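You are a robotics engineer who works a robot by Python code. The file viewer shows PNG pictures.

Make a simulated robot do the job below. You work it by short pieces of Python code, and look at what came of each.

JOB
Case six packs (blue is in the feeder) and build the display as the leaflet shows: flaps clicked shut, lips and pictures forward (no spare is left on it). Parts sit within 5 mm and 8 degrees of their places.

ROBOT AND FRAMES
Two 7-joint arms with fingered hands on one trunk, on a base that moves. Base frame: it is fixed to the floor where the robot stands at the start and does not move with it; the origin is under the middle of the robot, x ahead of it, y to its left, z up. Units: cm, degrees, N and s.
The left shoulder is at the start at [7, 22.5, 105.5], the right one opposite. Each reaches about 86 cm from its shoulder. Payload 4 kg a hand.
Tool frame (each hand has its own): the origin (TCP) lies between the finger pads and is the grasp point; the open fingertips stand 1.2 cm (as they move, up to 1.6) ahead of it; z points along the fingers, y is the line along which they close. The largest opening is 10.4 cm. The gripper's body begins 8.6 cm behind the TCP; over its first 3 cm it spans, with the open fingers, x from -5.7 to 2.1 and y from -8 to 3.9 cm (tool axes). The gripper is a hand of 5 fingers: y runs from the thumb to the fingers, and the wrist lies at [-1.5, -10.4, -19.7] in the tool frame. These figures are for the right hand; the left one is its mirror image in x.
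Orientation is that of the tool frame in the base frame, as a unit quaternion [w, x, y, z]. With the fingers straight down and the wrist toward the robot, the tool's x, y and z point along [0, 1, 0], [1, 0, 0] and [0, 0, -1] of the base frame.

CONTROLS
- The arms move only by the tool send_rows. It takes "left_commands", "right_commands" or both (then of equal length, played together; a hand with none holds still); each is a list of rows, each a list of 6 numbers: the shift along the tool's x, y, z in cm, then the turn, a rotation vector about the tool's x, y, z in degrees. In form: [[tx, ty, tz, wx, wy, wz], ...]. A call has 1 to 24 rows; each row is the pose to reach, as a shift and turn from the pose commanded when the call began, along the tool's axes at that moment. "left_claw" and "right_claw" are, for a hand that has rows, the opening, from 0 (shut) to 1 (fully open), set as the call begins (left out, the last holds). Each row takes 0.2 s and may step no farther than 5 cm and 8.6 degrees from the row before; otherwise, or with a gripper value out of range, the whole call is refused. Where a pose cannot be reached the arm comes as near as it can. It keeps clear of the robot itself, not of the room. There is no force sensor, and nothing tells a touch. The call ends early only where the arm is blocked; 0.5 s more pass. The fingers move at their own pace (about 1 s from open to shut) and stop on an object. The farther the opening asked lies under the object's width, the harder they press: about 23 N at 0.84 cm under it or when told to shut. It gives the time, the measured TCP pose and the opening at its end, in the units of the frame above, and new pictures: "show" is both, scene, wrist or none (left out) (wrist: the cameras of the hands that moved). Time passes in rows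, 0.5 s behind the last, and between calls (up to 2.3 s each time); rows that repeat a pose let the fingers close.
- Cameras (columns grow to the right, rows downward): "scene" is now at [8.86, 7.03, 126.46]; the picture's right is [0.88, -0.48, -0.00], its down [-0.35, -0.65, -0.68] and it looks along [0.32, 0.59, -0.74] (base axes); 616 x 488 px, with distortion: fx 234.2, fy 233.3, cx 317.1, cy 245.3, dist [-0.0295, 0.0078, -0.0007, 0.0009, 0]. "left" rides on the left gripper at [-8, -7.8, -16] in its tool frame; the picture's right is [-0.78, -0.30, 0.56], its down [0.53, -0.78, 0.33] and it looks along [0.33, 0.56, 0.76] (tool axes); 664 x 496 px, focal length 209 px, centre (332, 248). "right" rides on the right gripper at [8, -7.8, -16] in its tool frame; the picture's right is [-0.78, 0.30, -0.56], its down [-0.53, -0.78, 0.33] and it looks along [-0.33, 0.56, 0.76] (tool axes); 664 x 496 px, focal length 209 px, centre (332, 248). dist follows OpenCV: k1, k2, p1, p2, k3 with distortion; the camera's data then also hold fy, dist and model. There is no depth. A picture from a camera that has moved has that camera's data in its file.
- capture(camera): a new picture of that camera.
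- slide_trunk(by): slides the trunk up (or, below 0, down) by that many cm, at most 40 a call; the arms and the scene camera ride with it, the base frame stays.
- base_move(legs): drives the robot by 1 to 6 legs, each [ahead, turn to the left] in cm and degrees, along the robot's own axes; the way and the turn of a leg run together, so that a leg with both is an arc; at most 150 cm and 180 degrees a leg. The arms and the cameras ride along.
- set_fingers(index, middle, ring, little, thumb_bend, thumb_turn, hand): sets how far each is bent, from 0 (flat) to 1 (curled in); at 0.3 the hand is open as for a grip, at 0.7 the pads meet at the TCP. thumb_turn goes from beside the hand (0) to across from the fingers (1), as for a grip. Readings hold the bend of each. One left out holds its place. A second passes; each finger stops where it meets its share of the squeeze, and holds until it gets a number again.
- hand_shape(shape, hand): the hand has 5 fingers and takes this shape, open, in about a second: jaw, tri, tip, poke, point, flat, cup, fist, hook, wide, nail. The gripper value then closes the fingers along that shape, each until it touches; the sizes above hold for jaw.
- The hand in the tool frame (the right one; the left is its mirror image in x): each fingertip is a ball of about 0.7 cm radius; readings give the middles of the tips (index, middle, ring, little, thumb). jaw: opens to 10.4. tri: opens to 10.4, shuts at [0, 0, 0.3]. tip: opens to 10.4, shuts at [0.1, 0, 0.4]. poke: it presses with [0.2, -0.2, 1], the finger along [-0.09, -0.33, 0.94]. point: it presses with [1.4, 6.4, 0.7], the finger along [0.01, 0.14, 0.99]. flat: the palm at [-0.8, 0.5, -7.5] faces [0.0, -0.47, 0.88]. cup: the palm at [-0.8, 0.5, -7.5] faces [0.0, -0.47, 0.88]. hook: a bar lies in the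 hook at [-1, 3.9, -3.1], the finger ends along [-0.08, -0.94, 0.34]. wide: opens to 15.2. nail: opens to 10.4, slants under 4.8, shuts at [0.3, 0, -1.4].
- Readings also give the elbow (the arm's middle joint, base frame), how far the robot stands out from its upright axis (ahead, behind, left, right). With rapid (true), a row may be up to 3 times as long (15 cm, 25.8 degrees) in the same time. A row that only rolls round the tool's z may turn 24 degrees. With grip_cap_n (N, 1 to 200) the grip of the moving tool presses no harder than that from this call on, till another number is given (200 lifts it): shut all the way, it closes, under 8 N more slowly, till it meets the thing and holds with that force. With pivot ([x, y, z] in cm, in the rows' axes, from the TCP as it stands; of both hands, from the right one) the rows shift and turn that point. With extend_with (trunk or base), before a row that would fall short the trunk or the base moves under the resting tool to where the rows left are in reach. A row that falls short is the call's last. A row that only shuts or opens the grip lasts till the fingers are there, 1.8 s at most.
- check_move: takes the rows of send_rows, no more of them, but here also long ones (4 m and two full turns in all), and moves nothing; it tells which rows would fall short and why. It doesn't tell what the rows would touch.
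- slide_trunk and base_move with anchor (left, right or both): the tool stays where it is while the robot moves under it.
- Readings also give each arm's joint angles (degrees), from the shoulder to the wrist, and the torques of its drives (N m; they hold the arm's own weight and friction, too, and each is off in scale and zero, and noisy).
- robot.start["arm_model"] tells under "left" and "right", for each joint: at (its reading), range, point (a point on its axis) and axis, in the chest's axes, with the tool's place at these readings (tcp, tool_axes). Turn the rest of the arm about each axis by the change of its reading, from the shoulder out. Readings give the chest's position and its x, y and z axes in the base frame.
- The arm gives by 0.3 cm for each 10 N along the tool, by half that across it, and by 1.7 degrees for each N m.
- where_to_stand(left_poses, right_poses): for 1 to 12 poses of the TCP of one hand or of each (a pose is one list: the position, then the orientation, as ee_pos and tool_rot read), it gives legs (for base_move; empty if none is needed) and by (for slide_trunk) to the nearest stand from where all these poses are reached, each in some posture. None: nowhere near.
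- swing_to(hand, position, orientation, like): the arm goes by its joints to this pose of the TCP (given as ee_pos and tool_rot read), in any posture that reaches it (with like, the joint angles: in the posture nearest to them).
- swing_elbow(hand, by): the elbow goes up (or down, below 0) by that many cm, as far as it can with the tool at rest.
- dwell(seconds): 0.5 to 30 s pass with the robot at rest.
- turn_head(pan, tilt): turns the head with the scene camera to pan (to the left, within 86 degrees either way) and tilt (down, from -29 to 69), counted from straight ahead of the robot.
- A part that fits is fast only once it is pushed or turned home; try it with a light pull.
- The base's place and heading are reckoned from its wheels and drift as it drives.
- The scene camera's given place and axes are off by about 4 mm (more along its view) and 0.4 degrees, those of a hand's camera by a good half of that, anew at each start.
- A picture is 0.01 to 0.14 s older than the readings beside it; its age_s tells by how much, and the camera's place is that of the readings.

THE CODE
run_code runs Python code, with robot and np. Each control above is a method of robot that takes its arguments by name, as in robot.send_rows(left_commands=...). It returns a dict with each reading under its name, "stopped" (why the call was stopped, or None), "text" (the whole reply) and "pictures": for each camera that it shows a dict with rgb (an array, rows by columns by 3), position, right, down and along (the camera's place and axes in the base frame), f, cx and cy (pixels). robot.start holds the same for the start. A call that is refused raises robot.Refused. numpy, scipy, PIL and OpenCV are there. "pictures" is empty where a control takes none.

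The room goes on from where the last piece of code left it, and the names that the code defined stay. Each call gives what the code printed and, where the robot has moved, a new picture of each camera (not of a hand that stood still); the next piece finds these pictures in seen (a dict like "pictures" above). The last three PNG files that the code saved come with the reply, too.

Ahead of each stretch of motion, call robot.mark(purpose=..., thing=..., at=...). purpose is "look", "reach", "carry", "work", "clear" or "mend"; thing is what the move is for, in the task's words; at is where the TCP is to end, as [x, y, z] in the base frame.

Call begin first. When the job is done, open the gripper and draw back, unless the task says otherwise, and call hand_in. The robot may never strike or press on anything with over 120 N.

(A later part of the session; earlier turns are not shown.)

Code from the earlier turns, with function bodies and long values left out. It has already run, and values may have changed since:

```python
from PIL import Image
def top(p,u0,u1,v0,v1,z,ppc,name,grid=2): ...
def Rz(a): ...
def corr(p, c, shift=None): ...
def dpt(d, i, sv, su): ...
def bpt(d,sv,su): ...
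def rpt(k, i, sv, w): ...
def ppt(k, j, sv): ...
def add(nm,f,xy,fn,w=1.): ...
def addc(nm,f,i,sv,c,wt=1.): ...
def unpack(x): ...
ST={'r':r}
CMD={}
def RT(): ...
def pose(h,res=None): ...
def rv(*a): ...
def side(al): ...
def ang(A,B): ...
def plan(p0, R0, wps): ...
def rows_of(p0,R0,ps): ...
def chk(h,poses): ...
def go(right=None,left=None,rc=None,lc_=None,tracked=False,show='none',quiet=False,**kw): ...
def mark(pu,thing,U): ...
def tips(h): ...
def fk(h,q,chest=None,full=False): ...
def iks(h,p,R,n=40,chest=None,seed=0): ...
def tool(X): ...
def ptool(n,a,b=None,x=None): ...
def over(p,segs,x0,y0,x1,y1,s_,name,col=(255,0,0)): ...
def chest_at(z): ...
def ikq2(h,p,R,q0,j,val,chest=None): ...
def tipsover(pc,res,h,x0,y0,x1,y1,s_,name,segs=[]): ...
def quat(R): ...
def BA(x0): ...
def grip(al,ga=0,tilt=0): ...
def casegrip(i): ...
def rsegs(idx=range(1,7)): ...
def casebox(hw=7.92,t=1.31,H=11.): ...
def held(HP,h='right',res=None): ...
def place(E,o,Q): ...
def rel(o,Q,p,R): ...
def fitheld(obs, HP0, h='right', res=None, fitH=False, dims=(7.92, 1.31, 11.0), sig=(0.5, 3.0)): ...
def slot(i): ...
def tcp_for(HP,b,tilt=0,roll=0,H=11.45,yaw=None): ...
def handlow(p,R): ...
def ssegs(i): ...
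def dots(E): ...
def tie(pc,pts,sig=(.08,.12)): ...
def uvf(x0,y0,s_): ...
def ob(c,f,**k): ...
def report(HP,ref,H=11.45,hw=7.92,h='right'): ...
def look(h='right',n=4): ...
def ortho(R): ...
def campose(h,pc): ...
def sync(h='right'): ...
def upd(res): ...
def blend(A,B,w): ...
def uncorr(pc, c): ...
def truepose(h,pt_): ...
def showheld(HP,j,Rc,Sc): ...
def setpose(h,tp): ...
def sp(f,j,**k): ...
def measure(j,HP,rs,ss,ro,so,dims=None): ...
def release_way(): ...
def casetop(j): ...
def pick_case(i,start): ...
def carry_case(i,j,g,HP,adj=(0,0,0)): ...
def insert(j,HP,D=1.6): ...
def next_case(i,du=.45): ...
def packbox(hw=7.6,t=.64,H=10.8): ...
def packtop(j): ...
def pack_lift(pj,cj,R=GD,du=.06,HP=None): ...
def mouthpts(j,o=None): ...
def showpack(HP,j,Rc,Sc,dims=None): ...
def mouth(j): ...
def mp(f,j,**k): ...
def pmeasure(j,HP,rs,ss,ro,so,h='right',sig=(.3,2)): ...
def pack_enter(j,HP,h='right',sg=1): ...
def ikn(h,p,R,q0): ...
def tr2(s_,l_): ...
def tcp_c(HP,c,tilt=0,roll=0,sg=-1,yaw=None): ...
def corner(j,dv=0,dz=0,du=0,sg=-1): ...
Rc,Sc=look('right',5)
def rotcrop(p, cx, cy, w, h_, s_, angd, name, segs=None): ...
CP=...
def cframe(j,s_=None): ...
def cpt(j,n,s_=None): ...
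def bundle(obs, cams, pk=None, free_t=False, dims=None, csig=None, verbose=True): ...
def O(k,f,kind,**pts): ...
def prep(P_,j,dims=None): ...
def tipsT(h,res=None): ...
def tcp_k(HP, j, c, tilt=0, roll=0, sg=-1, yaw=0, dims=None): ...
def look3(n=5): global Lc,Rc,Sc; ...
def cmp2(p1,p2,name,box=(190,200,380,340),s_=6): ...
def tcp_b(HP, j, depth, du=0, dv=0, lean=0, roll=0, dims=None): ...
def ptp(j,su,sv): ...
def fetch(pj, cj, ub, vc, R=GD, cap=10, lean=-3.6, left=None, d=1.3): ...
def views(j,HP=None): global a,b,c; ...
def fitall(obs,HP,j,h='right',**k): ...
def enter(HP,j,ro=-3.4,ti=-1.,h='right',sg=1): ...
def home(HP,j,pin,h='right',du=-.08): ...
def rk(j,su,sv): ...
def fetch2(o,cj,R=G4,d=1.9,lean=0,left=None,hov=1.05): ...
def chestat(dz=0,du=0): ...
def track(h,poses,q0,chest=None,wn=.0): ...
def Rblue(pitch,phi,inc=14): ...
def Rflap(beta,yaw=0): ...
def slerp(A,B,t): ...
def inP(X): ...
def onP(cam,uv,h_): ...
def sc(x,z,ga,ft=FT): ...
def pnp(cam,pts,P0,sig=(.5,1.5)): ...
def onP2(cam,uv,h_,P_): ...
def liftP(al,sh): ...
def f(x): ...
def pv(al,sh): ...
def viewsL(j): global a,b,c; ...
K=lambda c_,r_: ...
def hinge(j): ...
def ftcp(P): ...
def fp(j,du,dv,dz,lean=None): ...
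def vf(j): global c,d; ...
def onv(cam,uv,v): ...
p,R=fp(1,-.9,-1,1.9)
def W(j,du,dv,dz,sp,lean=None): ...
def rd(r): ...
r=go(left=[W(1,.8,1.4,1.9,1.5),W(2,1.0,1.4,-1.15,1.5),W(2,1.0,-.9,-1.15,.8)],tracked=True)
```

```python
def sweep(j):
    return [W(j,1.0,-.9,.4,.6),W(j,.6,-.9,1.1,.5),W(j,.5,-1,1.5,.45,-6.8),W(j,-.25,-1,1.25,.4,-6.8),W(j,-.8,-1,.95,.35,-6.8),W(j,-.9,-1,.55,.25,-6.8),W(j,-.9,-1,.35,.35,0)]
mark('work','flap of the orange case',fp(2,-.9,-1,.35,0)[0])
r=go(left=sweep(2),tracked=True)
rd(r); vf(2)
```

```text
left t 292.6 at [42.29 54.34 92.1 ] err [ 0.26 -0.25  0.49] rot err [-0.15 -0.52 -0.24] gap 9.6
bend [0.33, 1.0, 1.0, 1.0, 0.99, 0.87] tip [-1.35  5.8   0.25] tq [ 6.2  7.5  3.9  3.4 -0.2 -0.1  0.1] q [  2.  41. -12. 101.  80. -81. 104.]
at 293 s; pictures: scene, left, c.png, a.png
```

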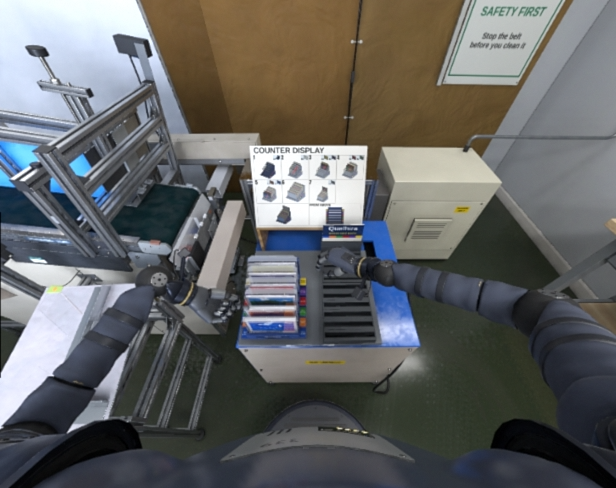

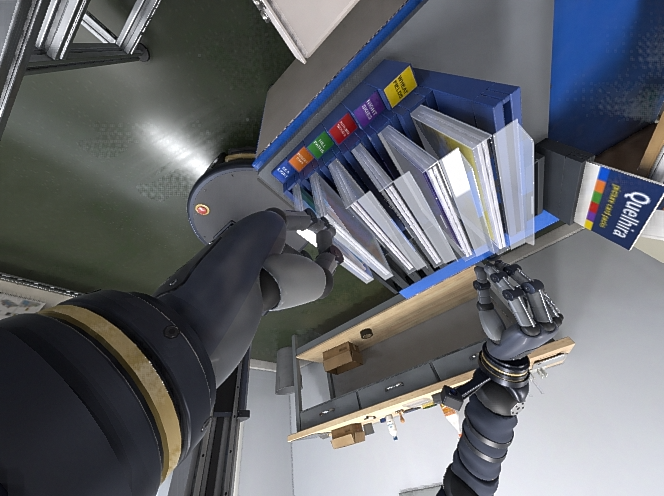

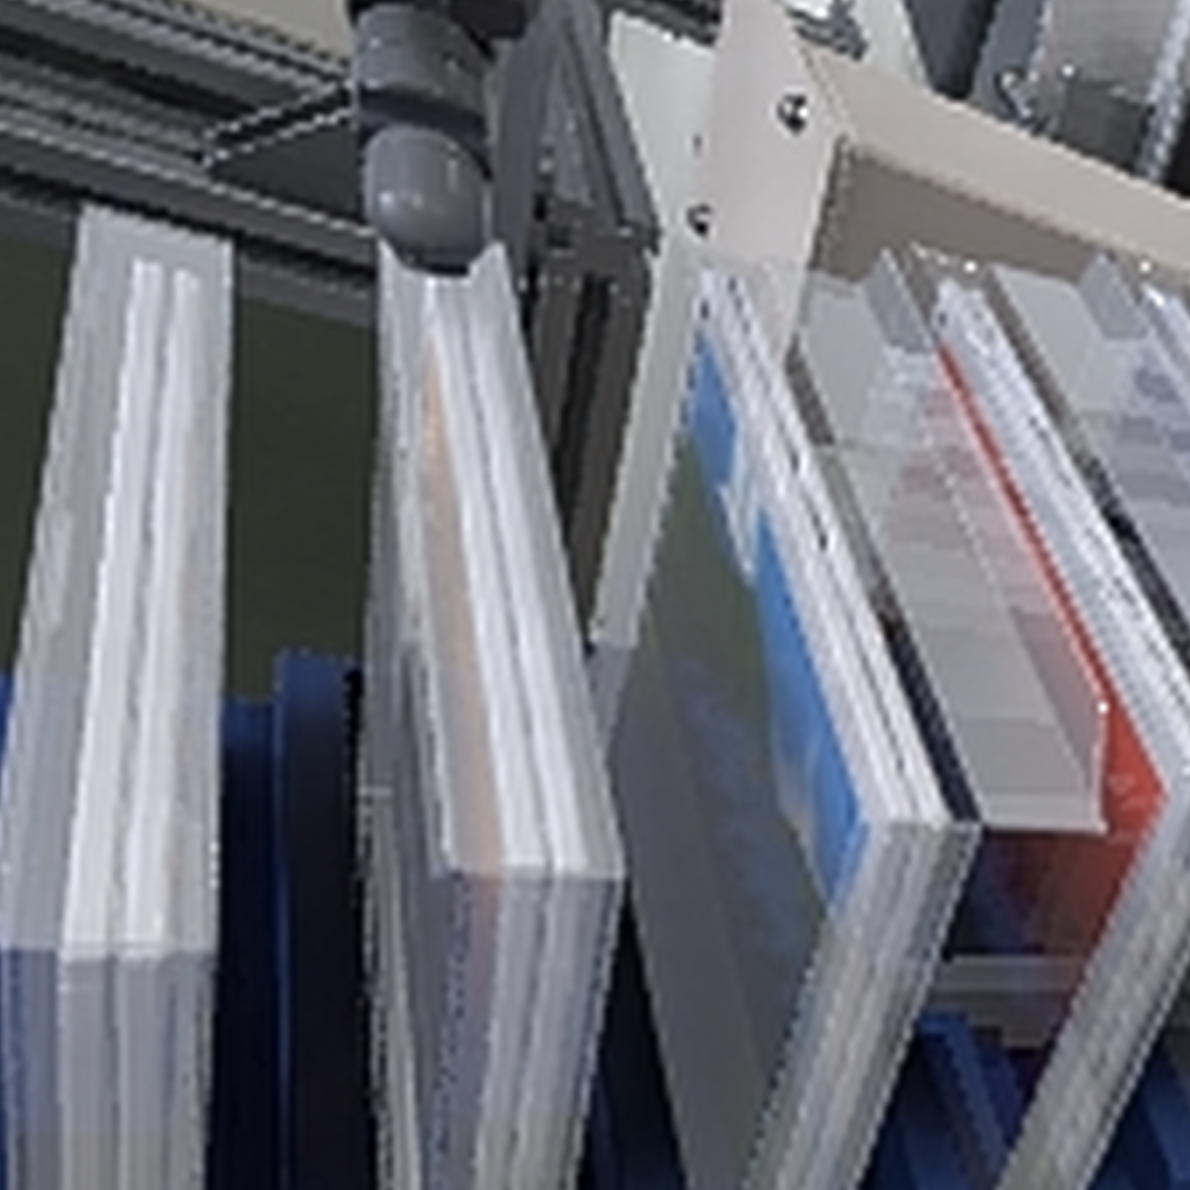

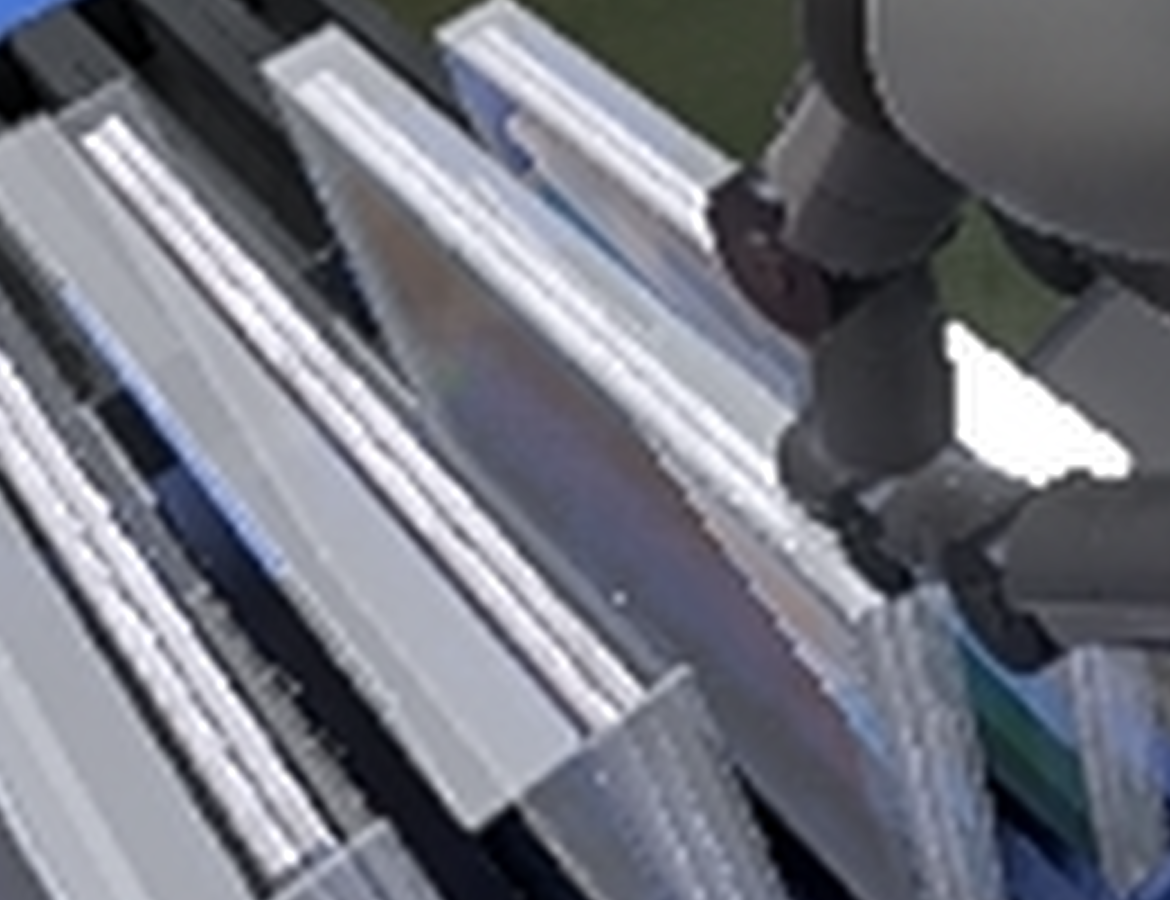

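```python
def enter(j): return [W(j-1,-.85,-.9,1.6,.7,0),W(j-1,.8,1.4,1.9,1.5,0),W(j,1.0,1.4,-1.15,1.5),W(j,1.0,-.9,-1.15,.8)]
mark('reach','flap of the green case',fp(3,1.0,-.9,-1.15)[0])
r=go(left=enter(3),tracked=True)
rd(r); vf(3)
```

```text
left t 295.0 at [47.64 54.41 91.61] err [ 0.42 -0.23  0.32] rot err [-0.09 -0.27 -0.3 ] gap 9.6
bend [0.29, 1.0, 1.0, 1.0, 0.99, 0.87] tip [-1.36  6.18 -0.02] tq [10.1  6.8  4.8  5.7  0.4  0.2 -0. ] q [ 13.  38. -16.  90.  79. -83. 101.]
at 295 s; pictures: scene, left, c.png, a.png
```

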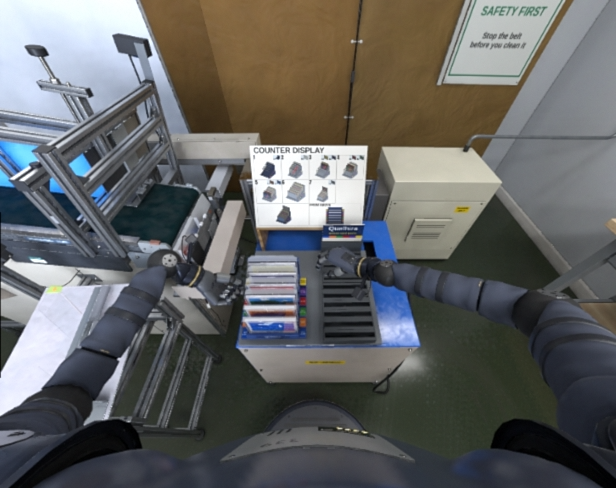

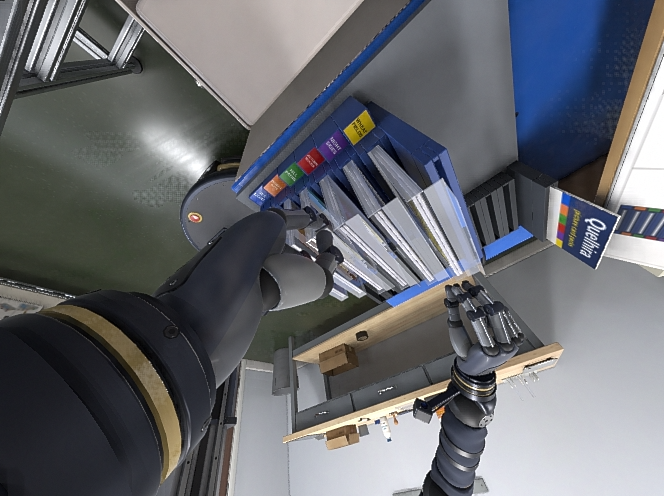

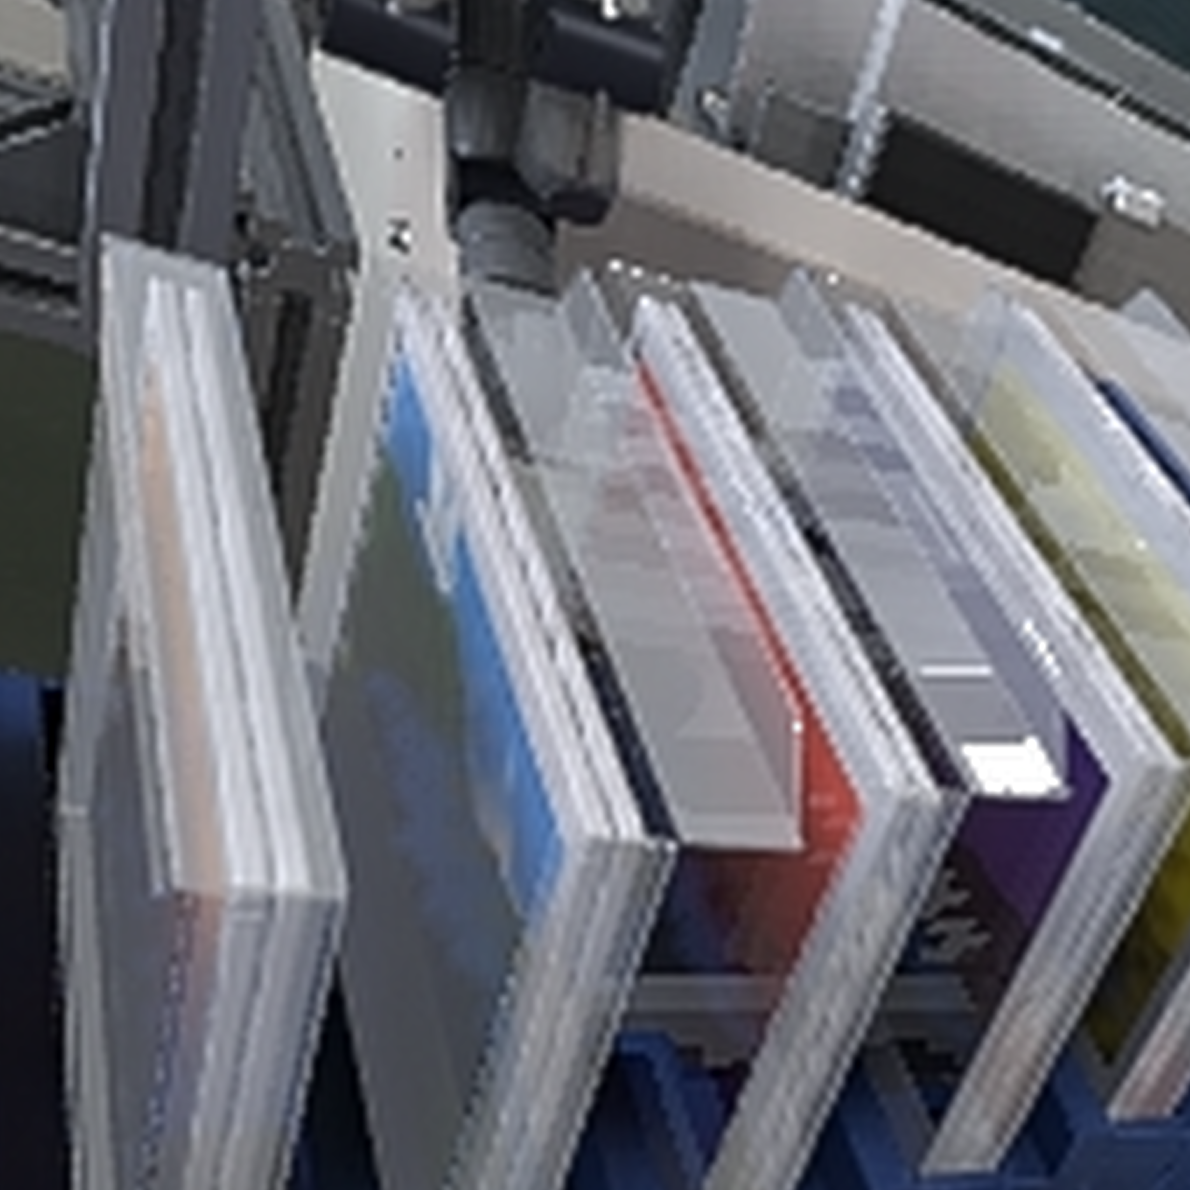

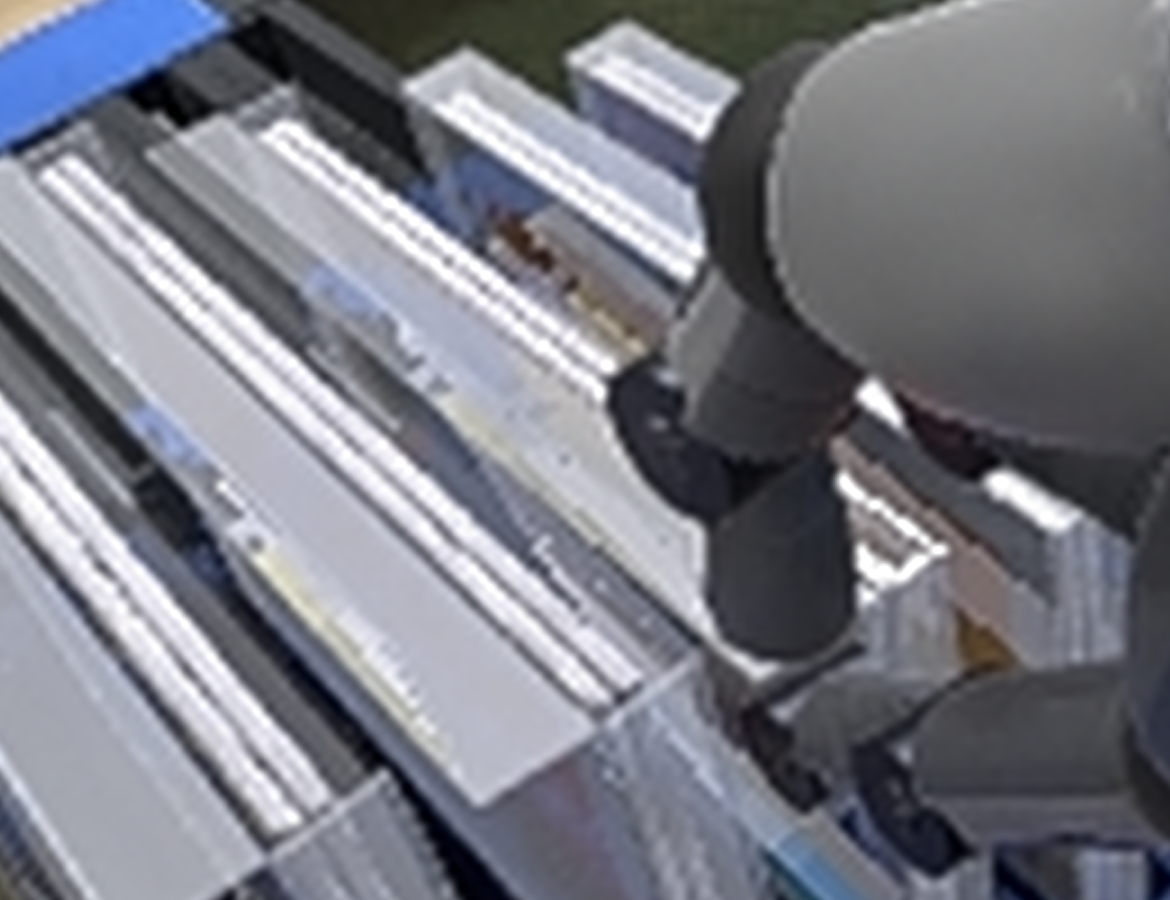

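```python
mark('work','flap of the green case',fp(3,-.9,-1,.35,0)[0])
r=go(left=sweep(3),tracked=True)
rd(r); vf(3)
```

```text
left t 299.3 at [45.7  54.39 93.41] err [ 0.39 -0.15  0.62] rot err [-0.06 -0.55 -0.07] gap 9.6
bend [0.32, 1.0, 1.0, 1.0, 0.99, 0.87] tip [-1.42  5.93  0.11] tq [ 7.1  6.9  2.7  3.3 -0.3 -0.1  0.2] q [  9.  40. -14.  97.  80. -83. 105.]
at 299 s; pictures: scene, left, c.png, a.png
```

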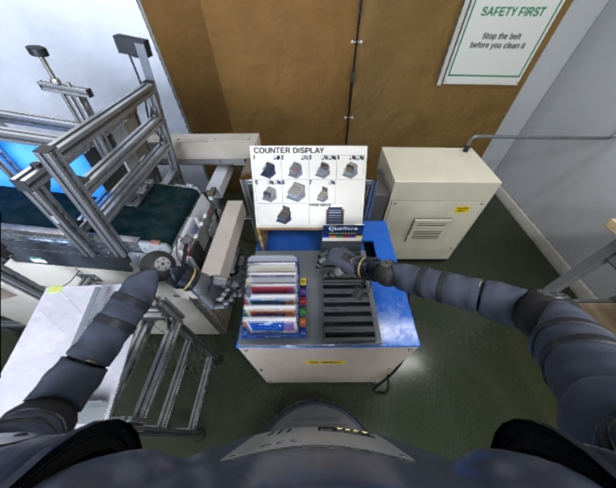

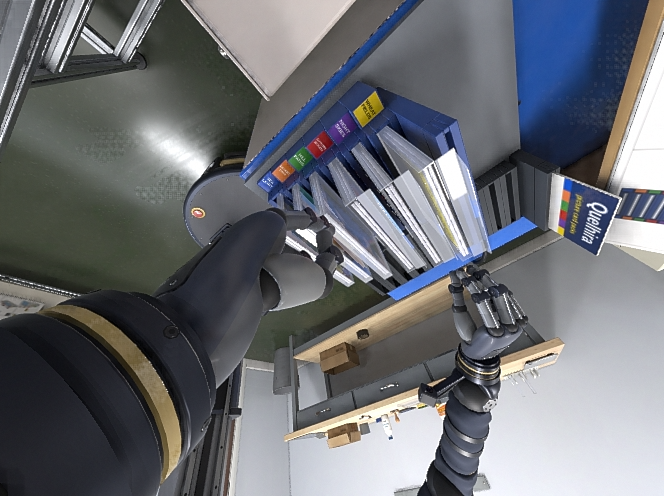

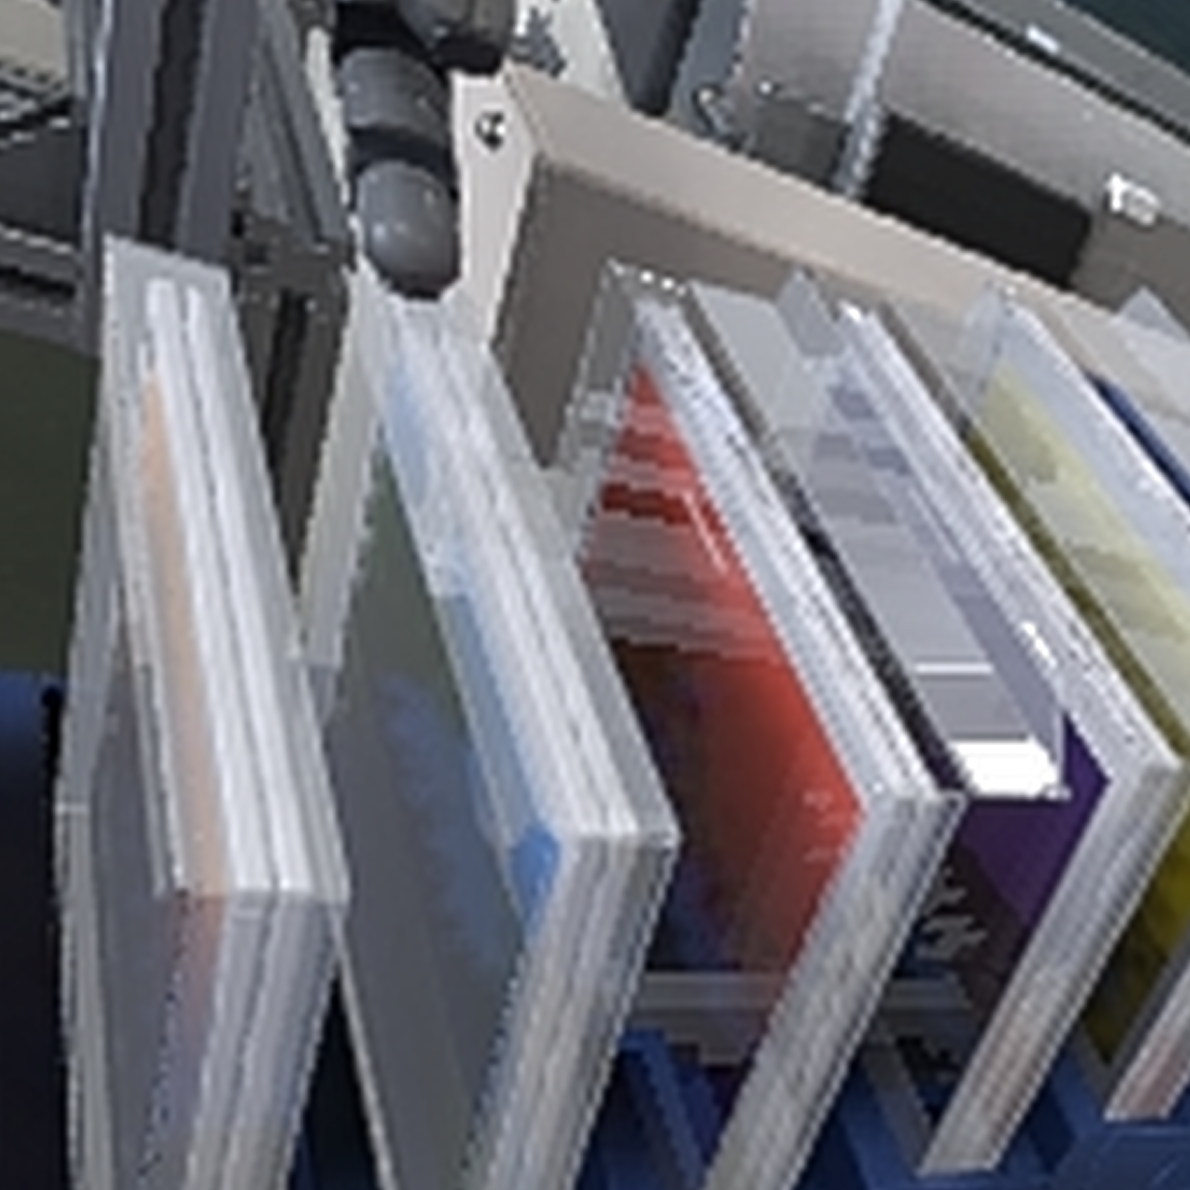

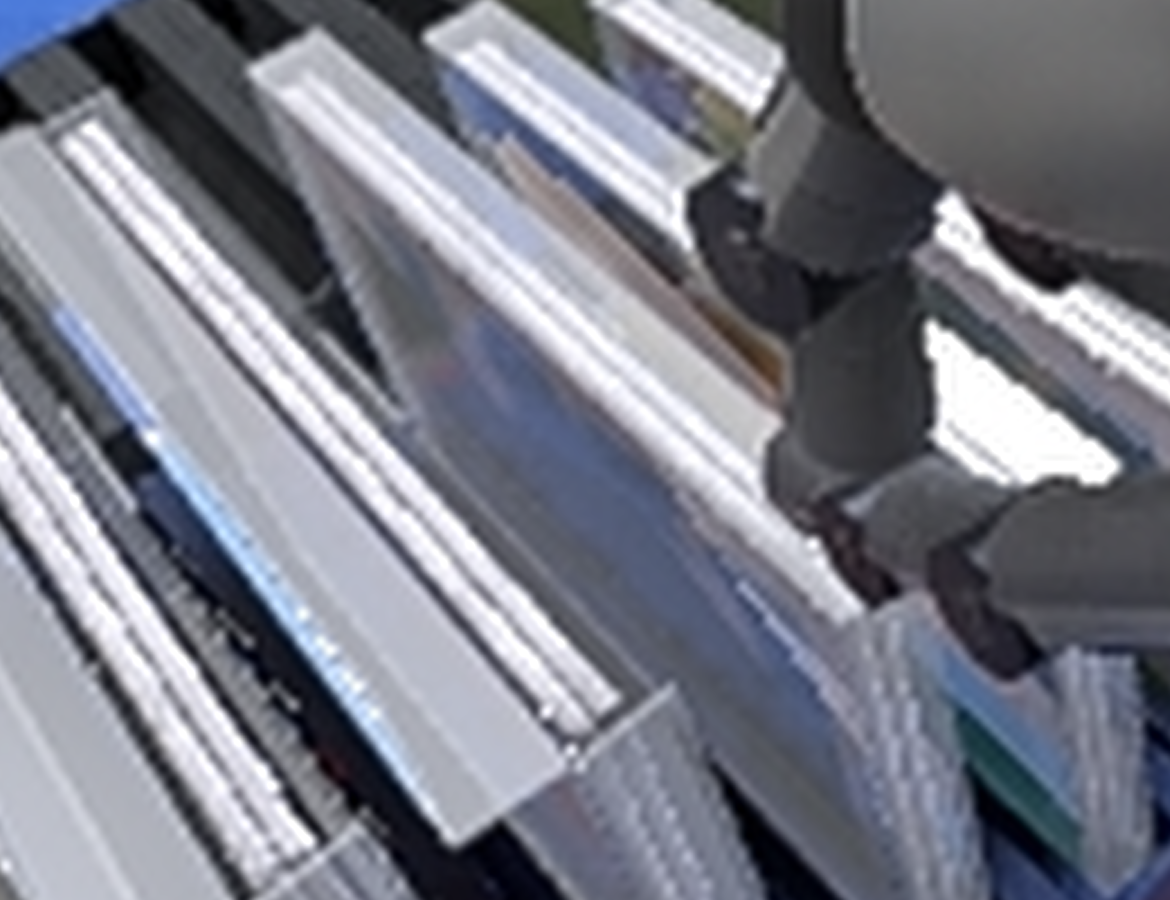

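```python
pR=CMD['right'][0]+[11,0,4]
print(chk('right',[(CMD['right'][0]+np.array([11,0,4])*k/5,CMD['right'][1]) for k in range(1,6)]))
print(np.round(r['right_joint angles']))
am=robot.start['arm_model']['right']; print([(k['range']) for k in am['joints']] if 'joints' in am else am)
```

```text
every row is in reach
right fingertips at the last pose, as now bent (base frame): [[46.8, 59.3, 92.2], [48.6, 58.9, 92.0], [49.6, 53.9, 96.0], [50.6, 53.2, 96.3], [47.0, 56.8, 90.9]]
[ 50.  36. -88.  82. -25.   3.  91.]
{'at': [100.42, 61.72, -62.51, 96.8, -101.75, 95.05, -148.36], 'range': [[-66.0, 170.0], [-23.0, 147.0], [-147.0, 147.0], [2.0, 144.0], [-164.0, 164.0], [-115.0, 115.0], [-172.0, 172.0]], 'point': [[6.99, -15.51, 0.01], [6.99, -22.51, 0.01], [11.6, -31.22, 0.85], [23.73, -50.73, 4.03], [31.02, -47.2, 10.1], [44.19, -36.21, 22.35], [47.5, -36.21, 17.96]], 'axis': [[0.0, -1.0, -0.0001], [0.181, 0.0001, -0.9835], [0.4659, -0.8807, 0.0857], [-0.5604, -0.2188, 0.7988], [0.6247, 0.5215, 0.5811], [-0.4182, 0.852, -0.315], [0.6019, 0.0002, -0.7986]], 'slides': [False, False, False, False, False, False, False], 'tcp': [54.64, -34.7, 2.63], 'tool_axes': [[0.0009, 1.0, 0.0008], [1.0, -0.0009, 0.0001], [0.0001, 0.0008, -1.0]]}
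at 299 s; pictures: scene
```

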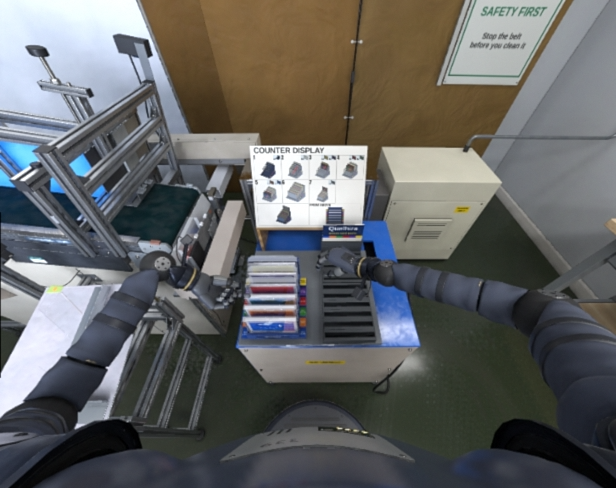

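```python
mark('reach','flap of the red case',fp(4,1.0,-.9,-1.15)[0])
r=go(left=enter(4),right=[(pR,None,2)],tracked=True)
rd(r); print(np.round(r['right_joint angles'])); vf(4)
```

```text
right t 301.8 at [67.12 32.44 91.79] err [-0.1   0.02 -0.09] rot err [-0.05  0.32 -0.28] gap 0.98
left t 301.8 at [51.01 54.6  92.82] err [ 0.42 -0.11  0.35] rot err [-0.09 -0.25 -0.45] gap 0.0
bend [0.29, 1.0, 1.0, 1.0, 0.99, 0.87] tip [-1.46  6.32 -0.04] tq [11.7  6.   4.5  5.4  0.4  0.2 -0.1] q [ 19.  36. -18.  84.  79. -85. 101.]
[ 62.  25. -91.  58. -20.  17.  95.]
at 302 s; pictures: scene, right, left, c.png, a.png
```

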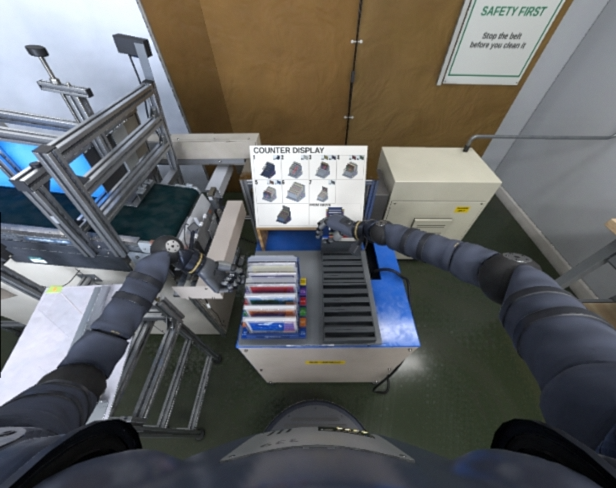

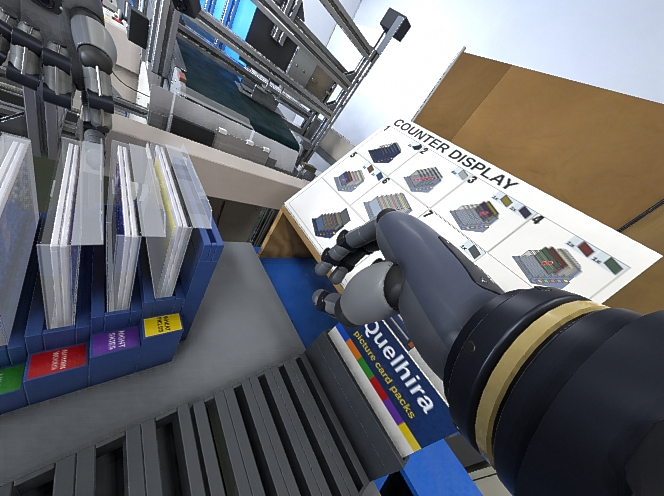

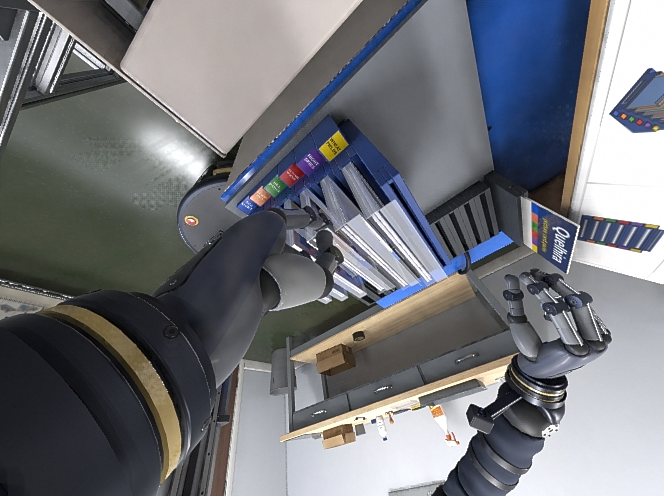

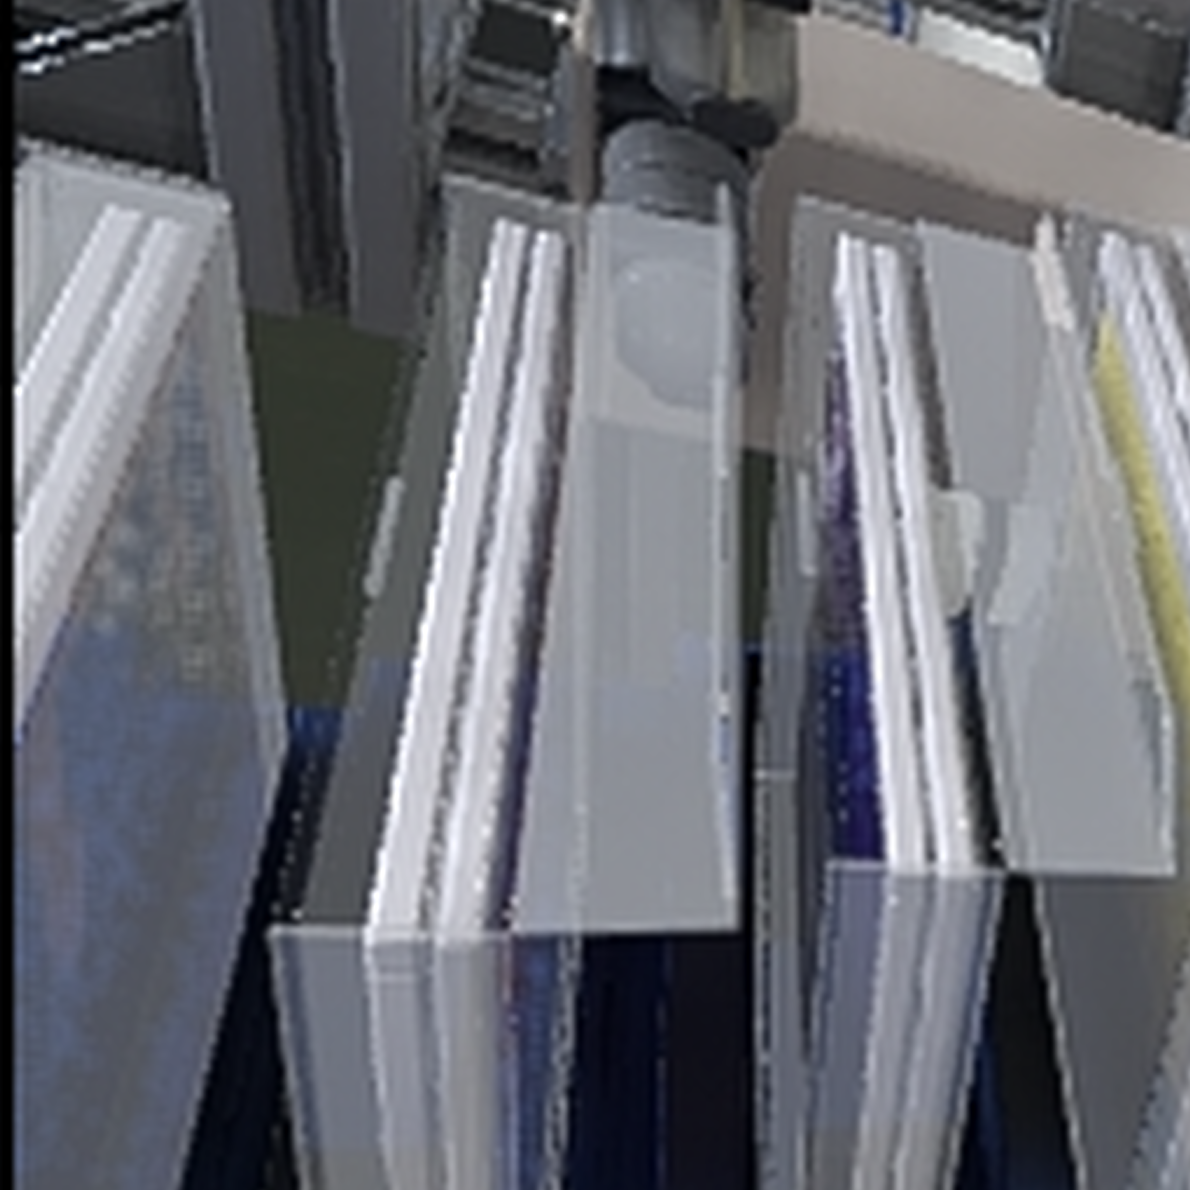

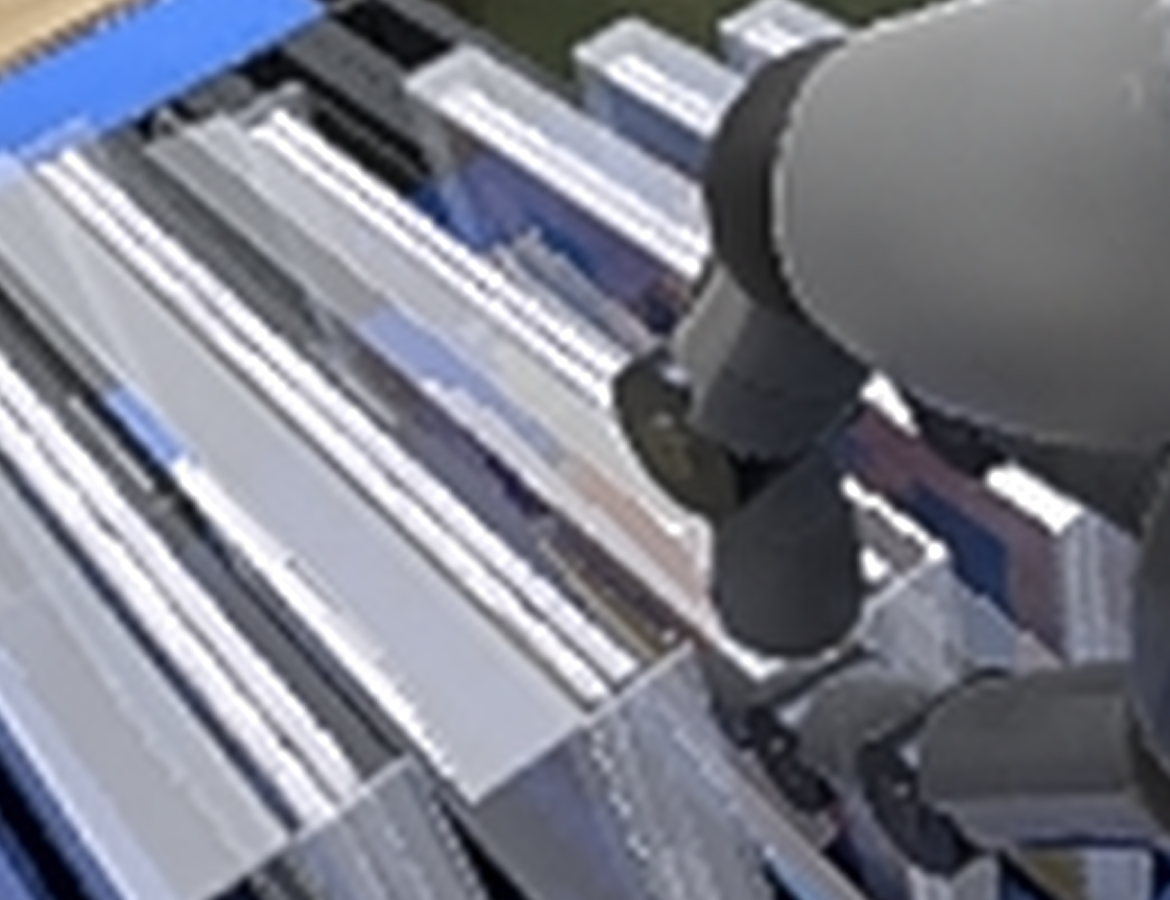

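```python
mark('work','flap of the red case',fp(4,-.9,-1,.35,0)[0])
r=go(left=sweep(4),tracked=True)
rd(r); vf(4)
```

```text
left t 306.1 at [48.92 54.33 94.43] err [ 0.3  -0.28  0.46] rot err [-0.15 -0.52 -0.24] gap 9.61
bend [0.33, 1.0, 1.0, 1.0, 0.99, 0.87] tip [-1.37  5.73  0.2 ] tq [ 8.8  6.2  3.2  3.9 -0.1 -0.   0.1] q [ 16.  38. -16.  91.  80. -86. 104.]
at 306 s; pictures: scene, left, c.png, a.png
```

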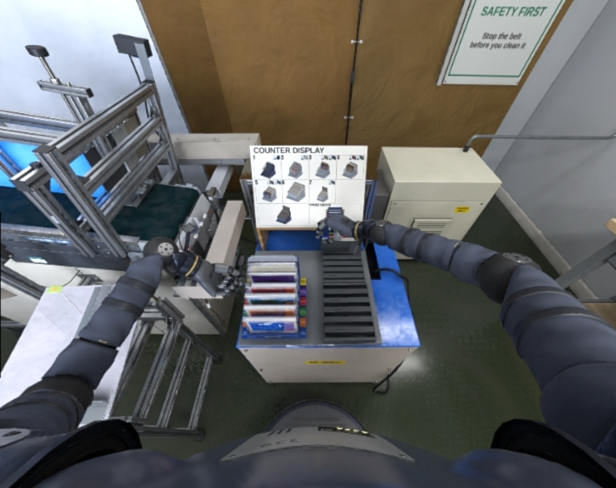

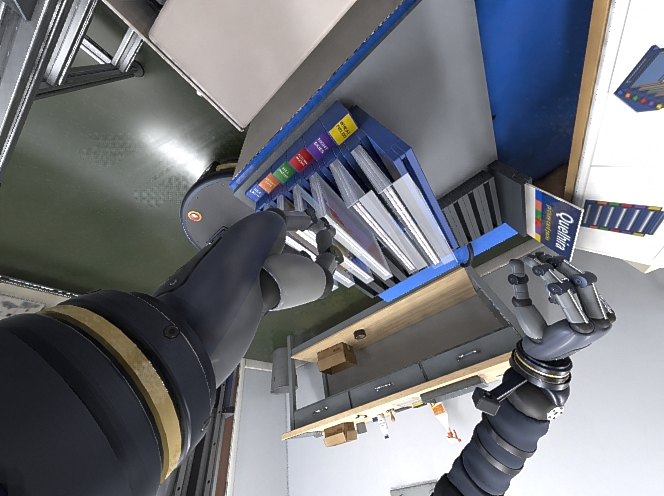

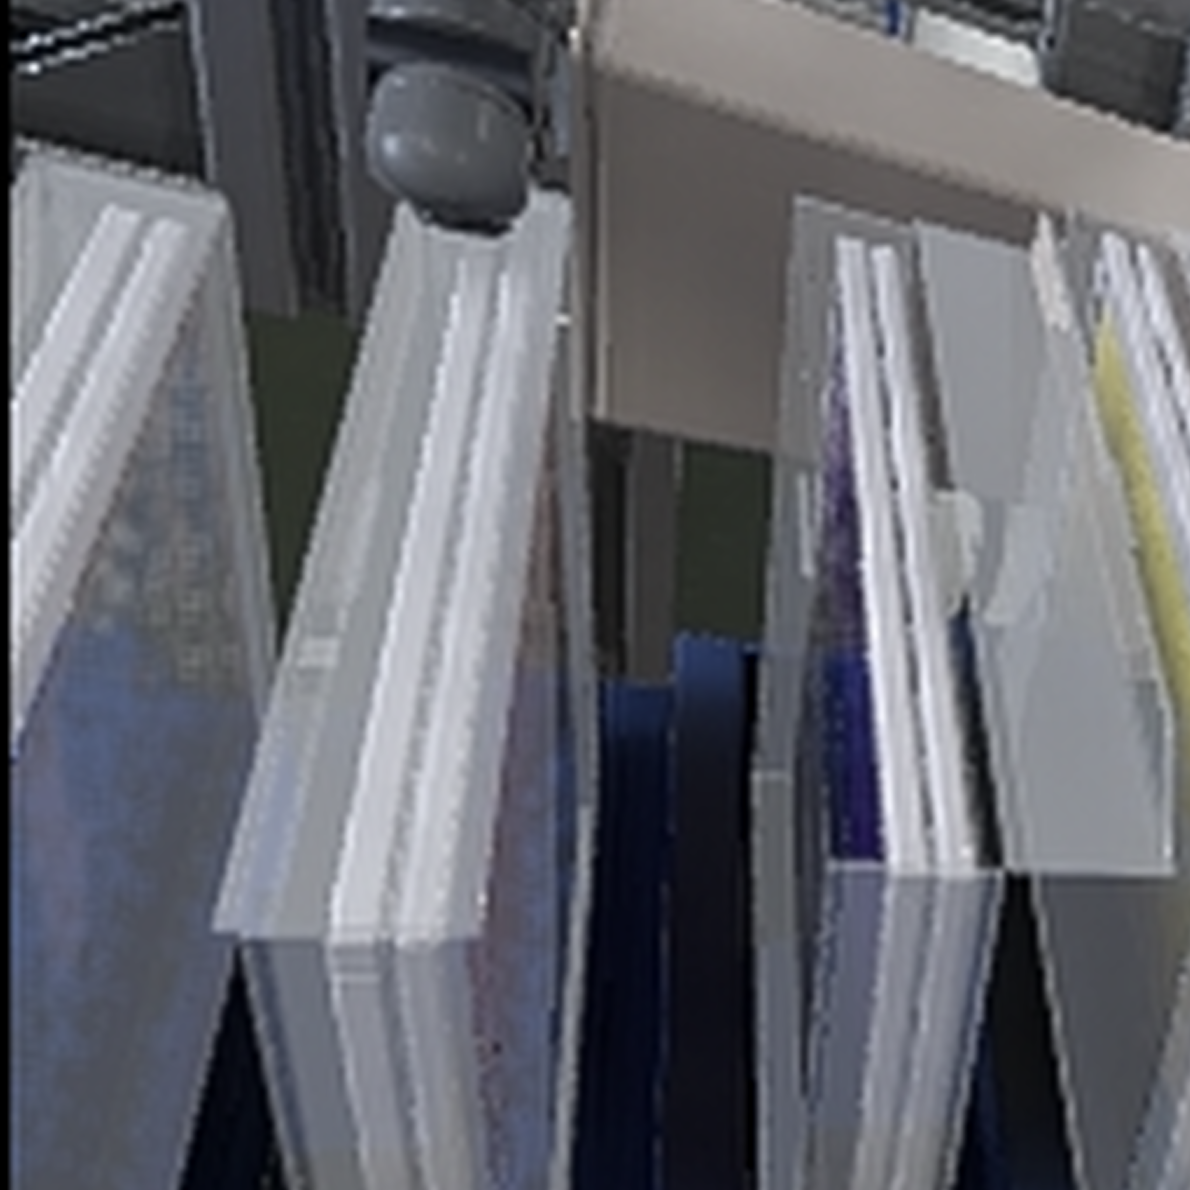

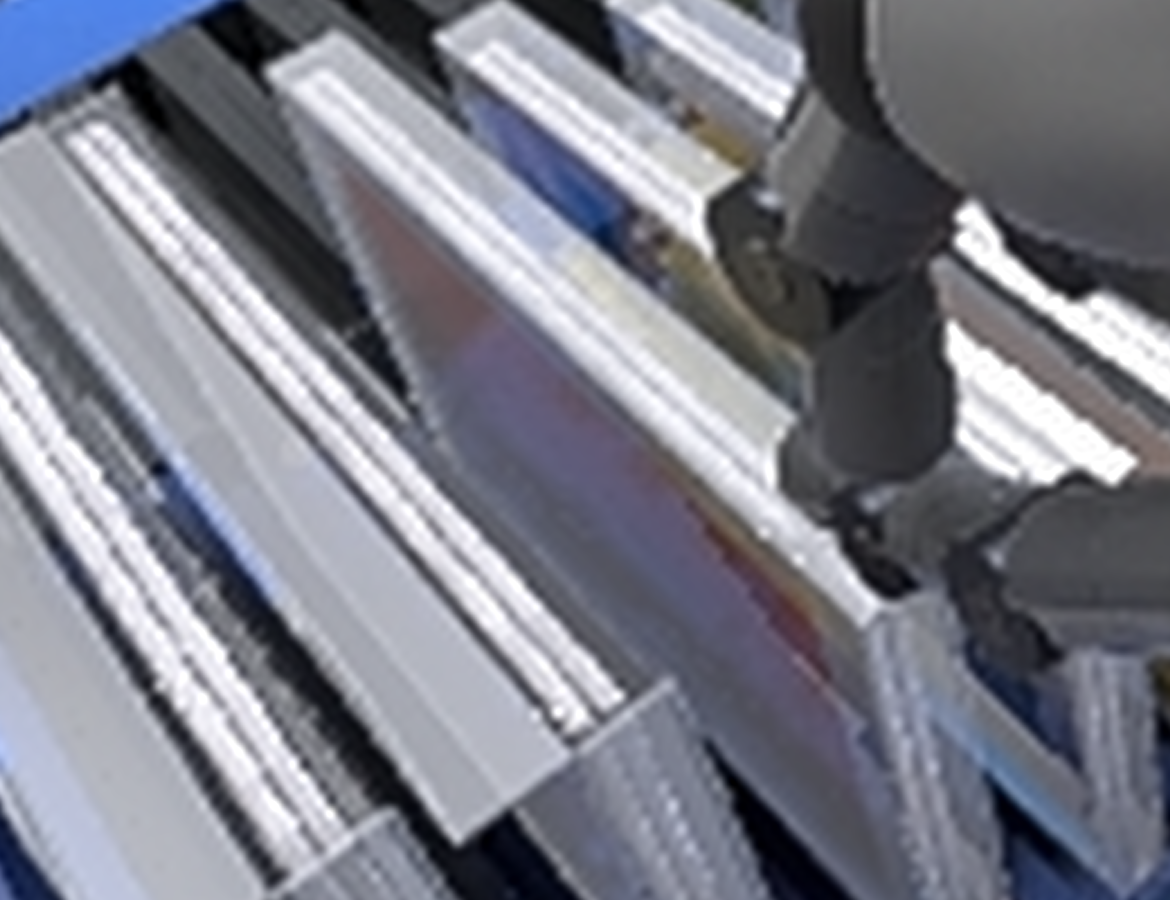

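```python
mark('reach','flap of the purple case',fp(5,.85,-.9,-1.15)[0])
r=go(left=[W(4,-.85,-.9,1.6,.7,0),W(4,.8,1.4,1.9,1.5,0),W(5,.85,1.4,-1.15,1.5),W(5,.85,-.9,-1.15,.6)],tracked=True)
rd(r); vf(5)
```

```text
left t 308.8 at [54.08 54.47 93.97] err [ 0.24 -0.14  0.33] rot err [-0.25 -0.24 -0.29] gap 0.0
bend [0.29, 1.0, 1.0, 1.0, 0.99, 0.87] tip [-1.4   6.24 -0.01] tq [13.7  5.8  4.6  5.4  0.4  0.2  0. ] q [ 26.  34. -19.  78.  79. -87. 100.]
at 309 s; pictures: scene, left, c.png, a.png
```

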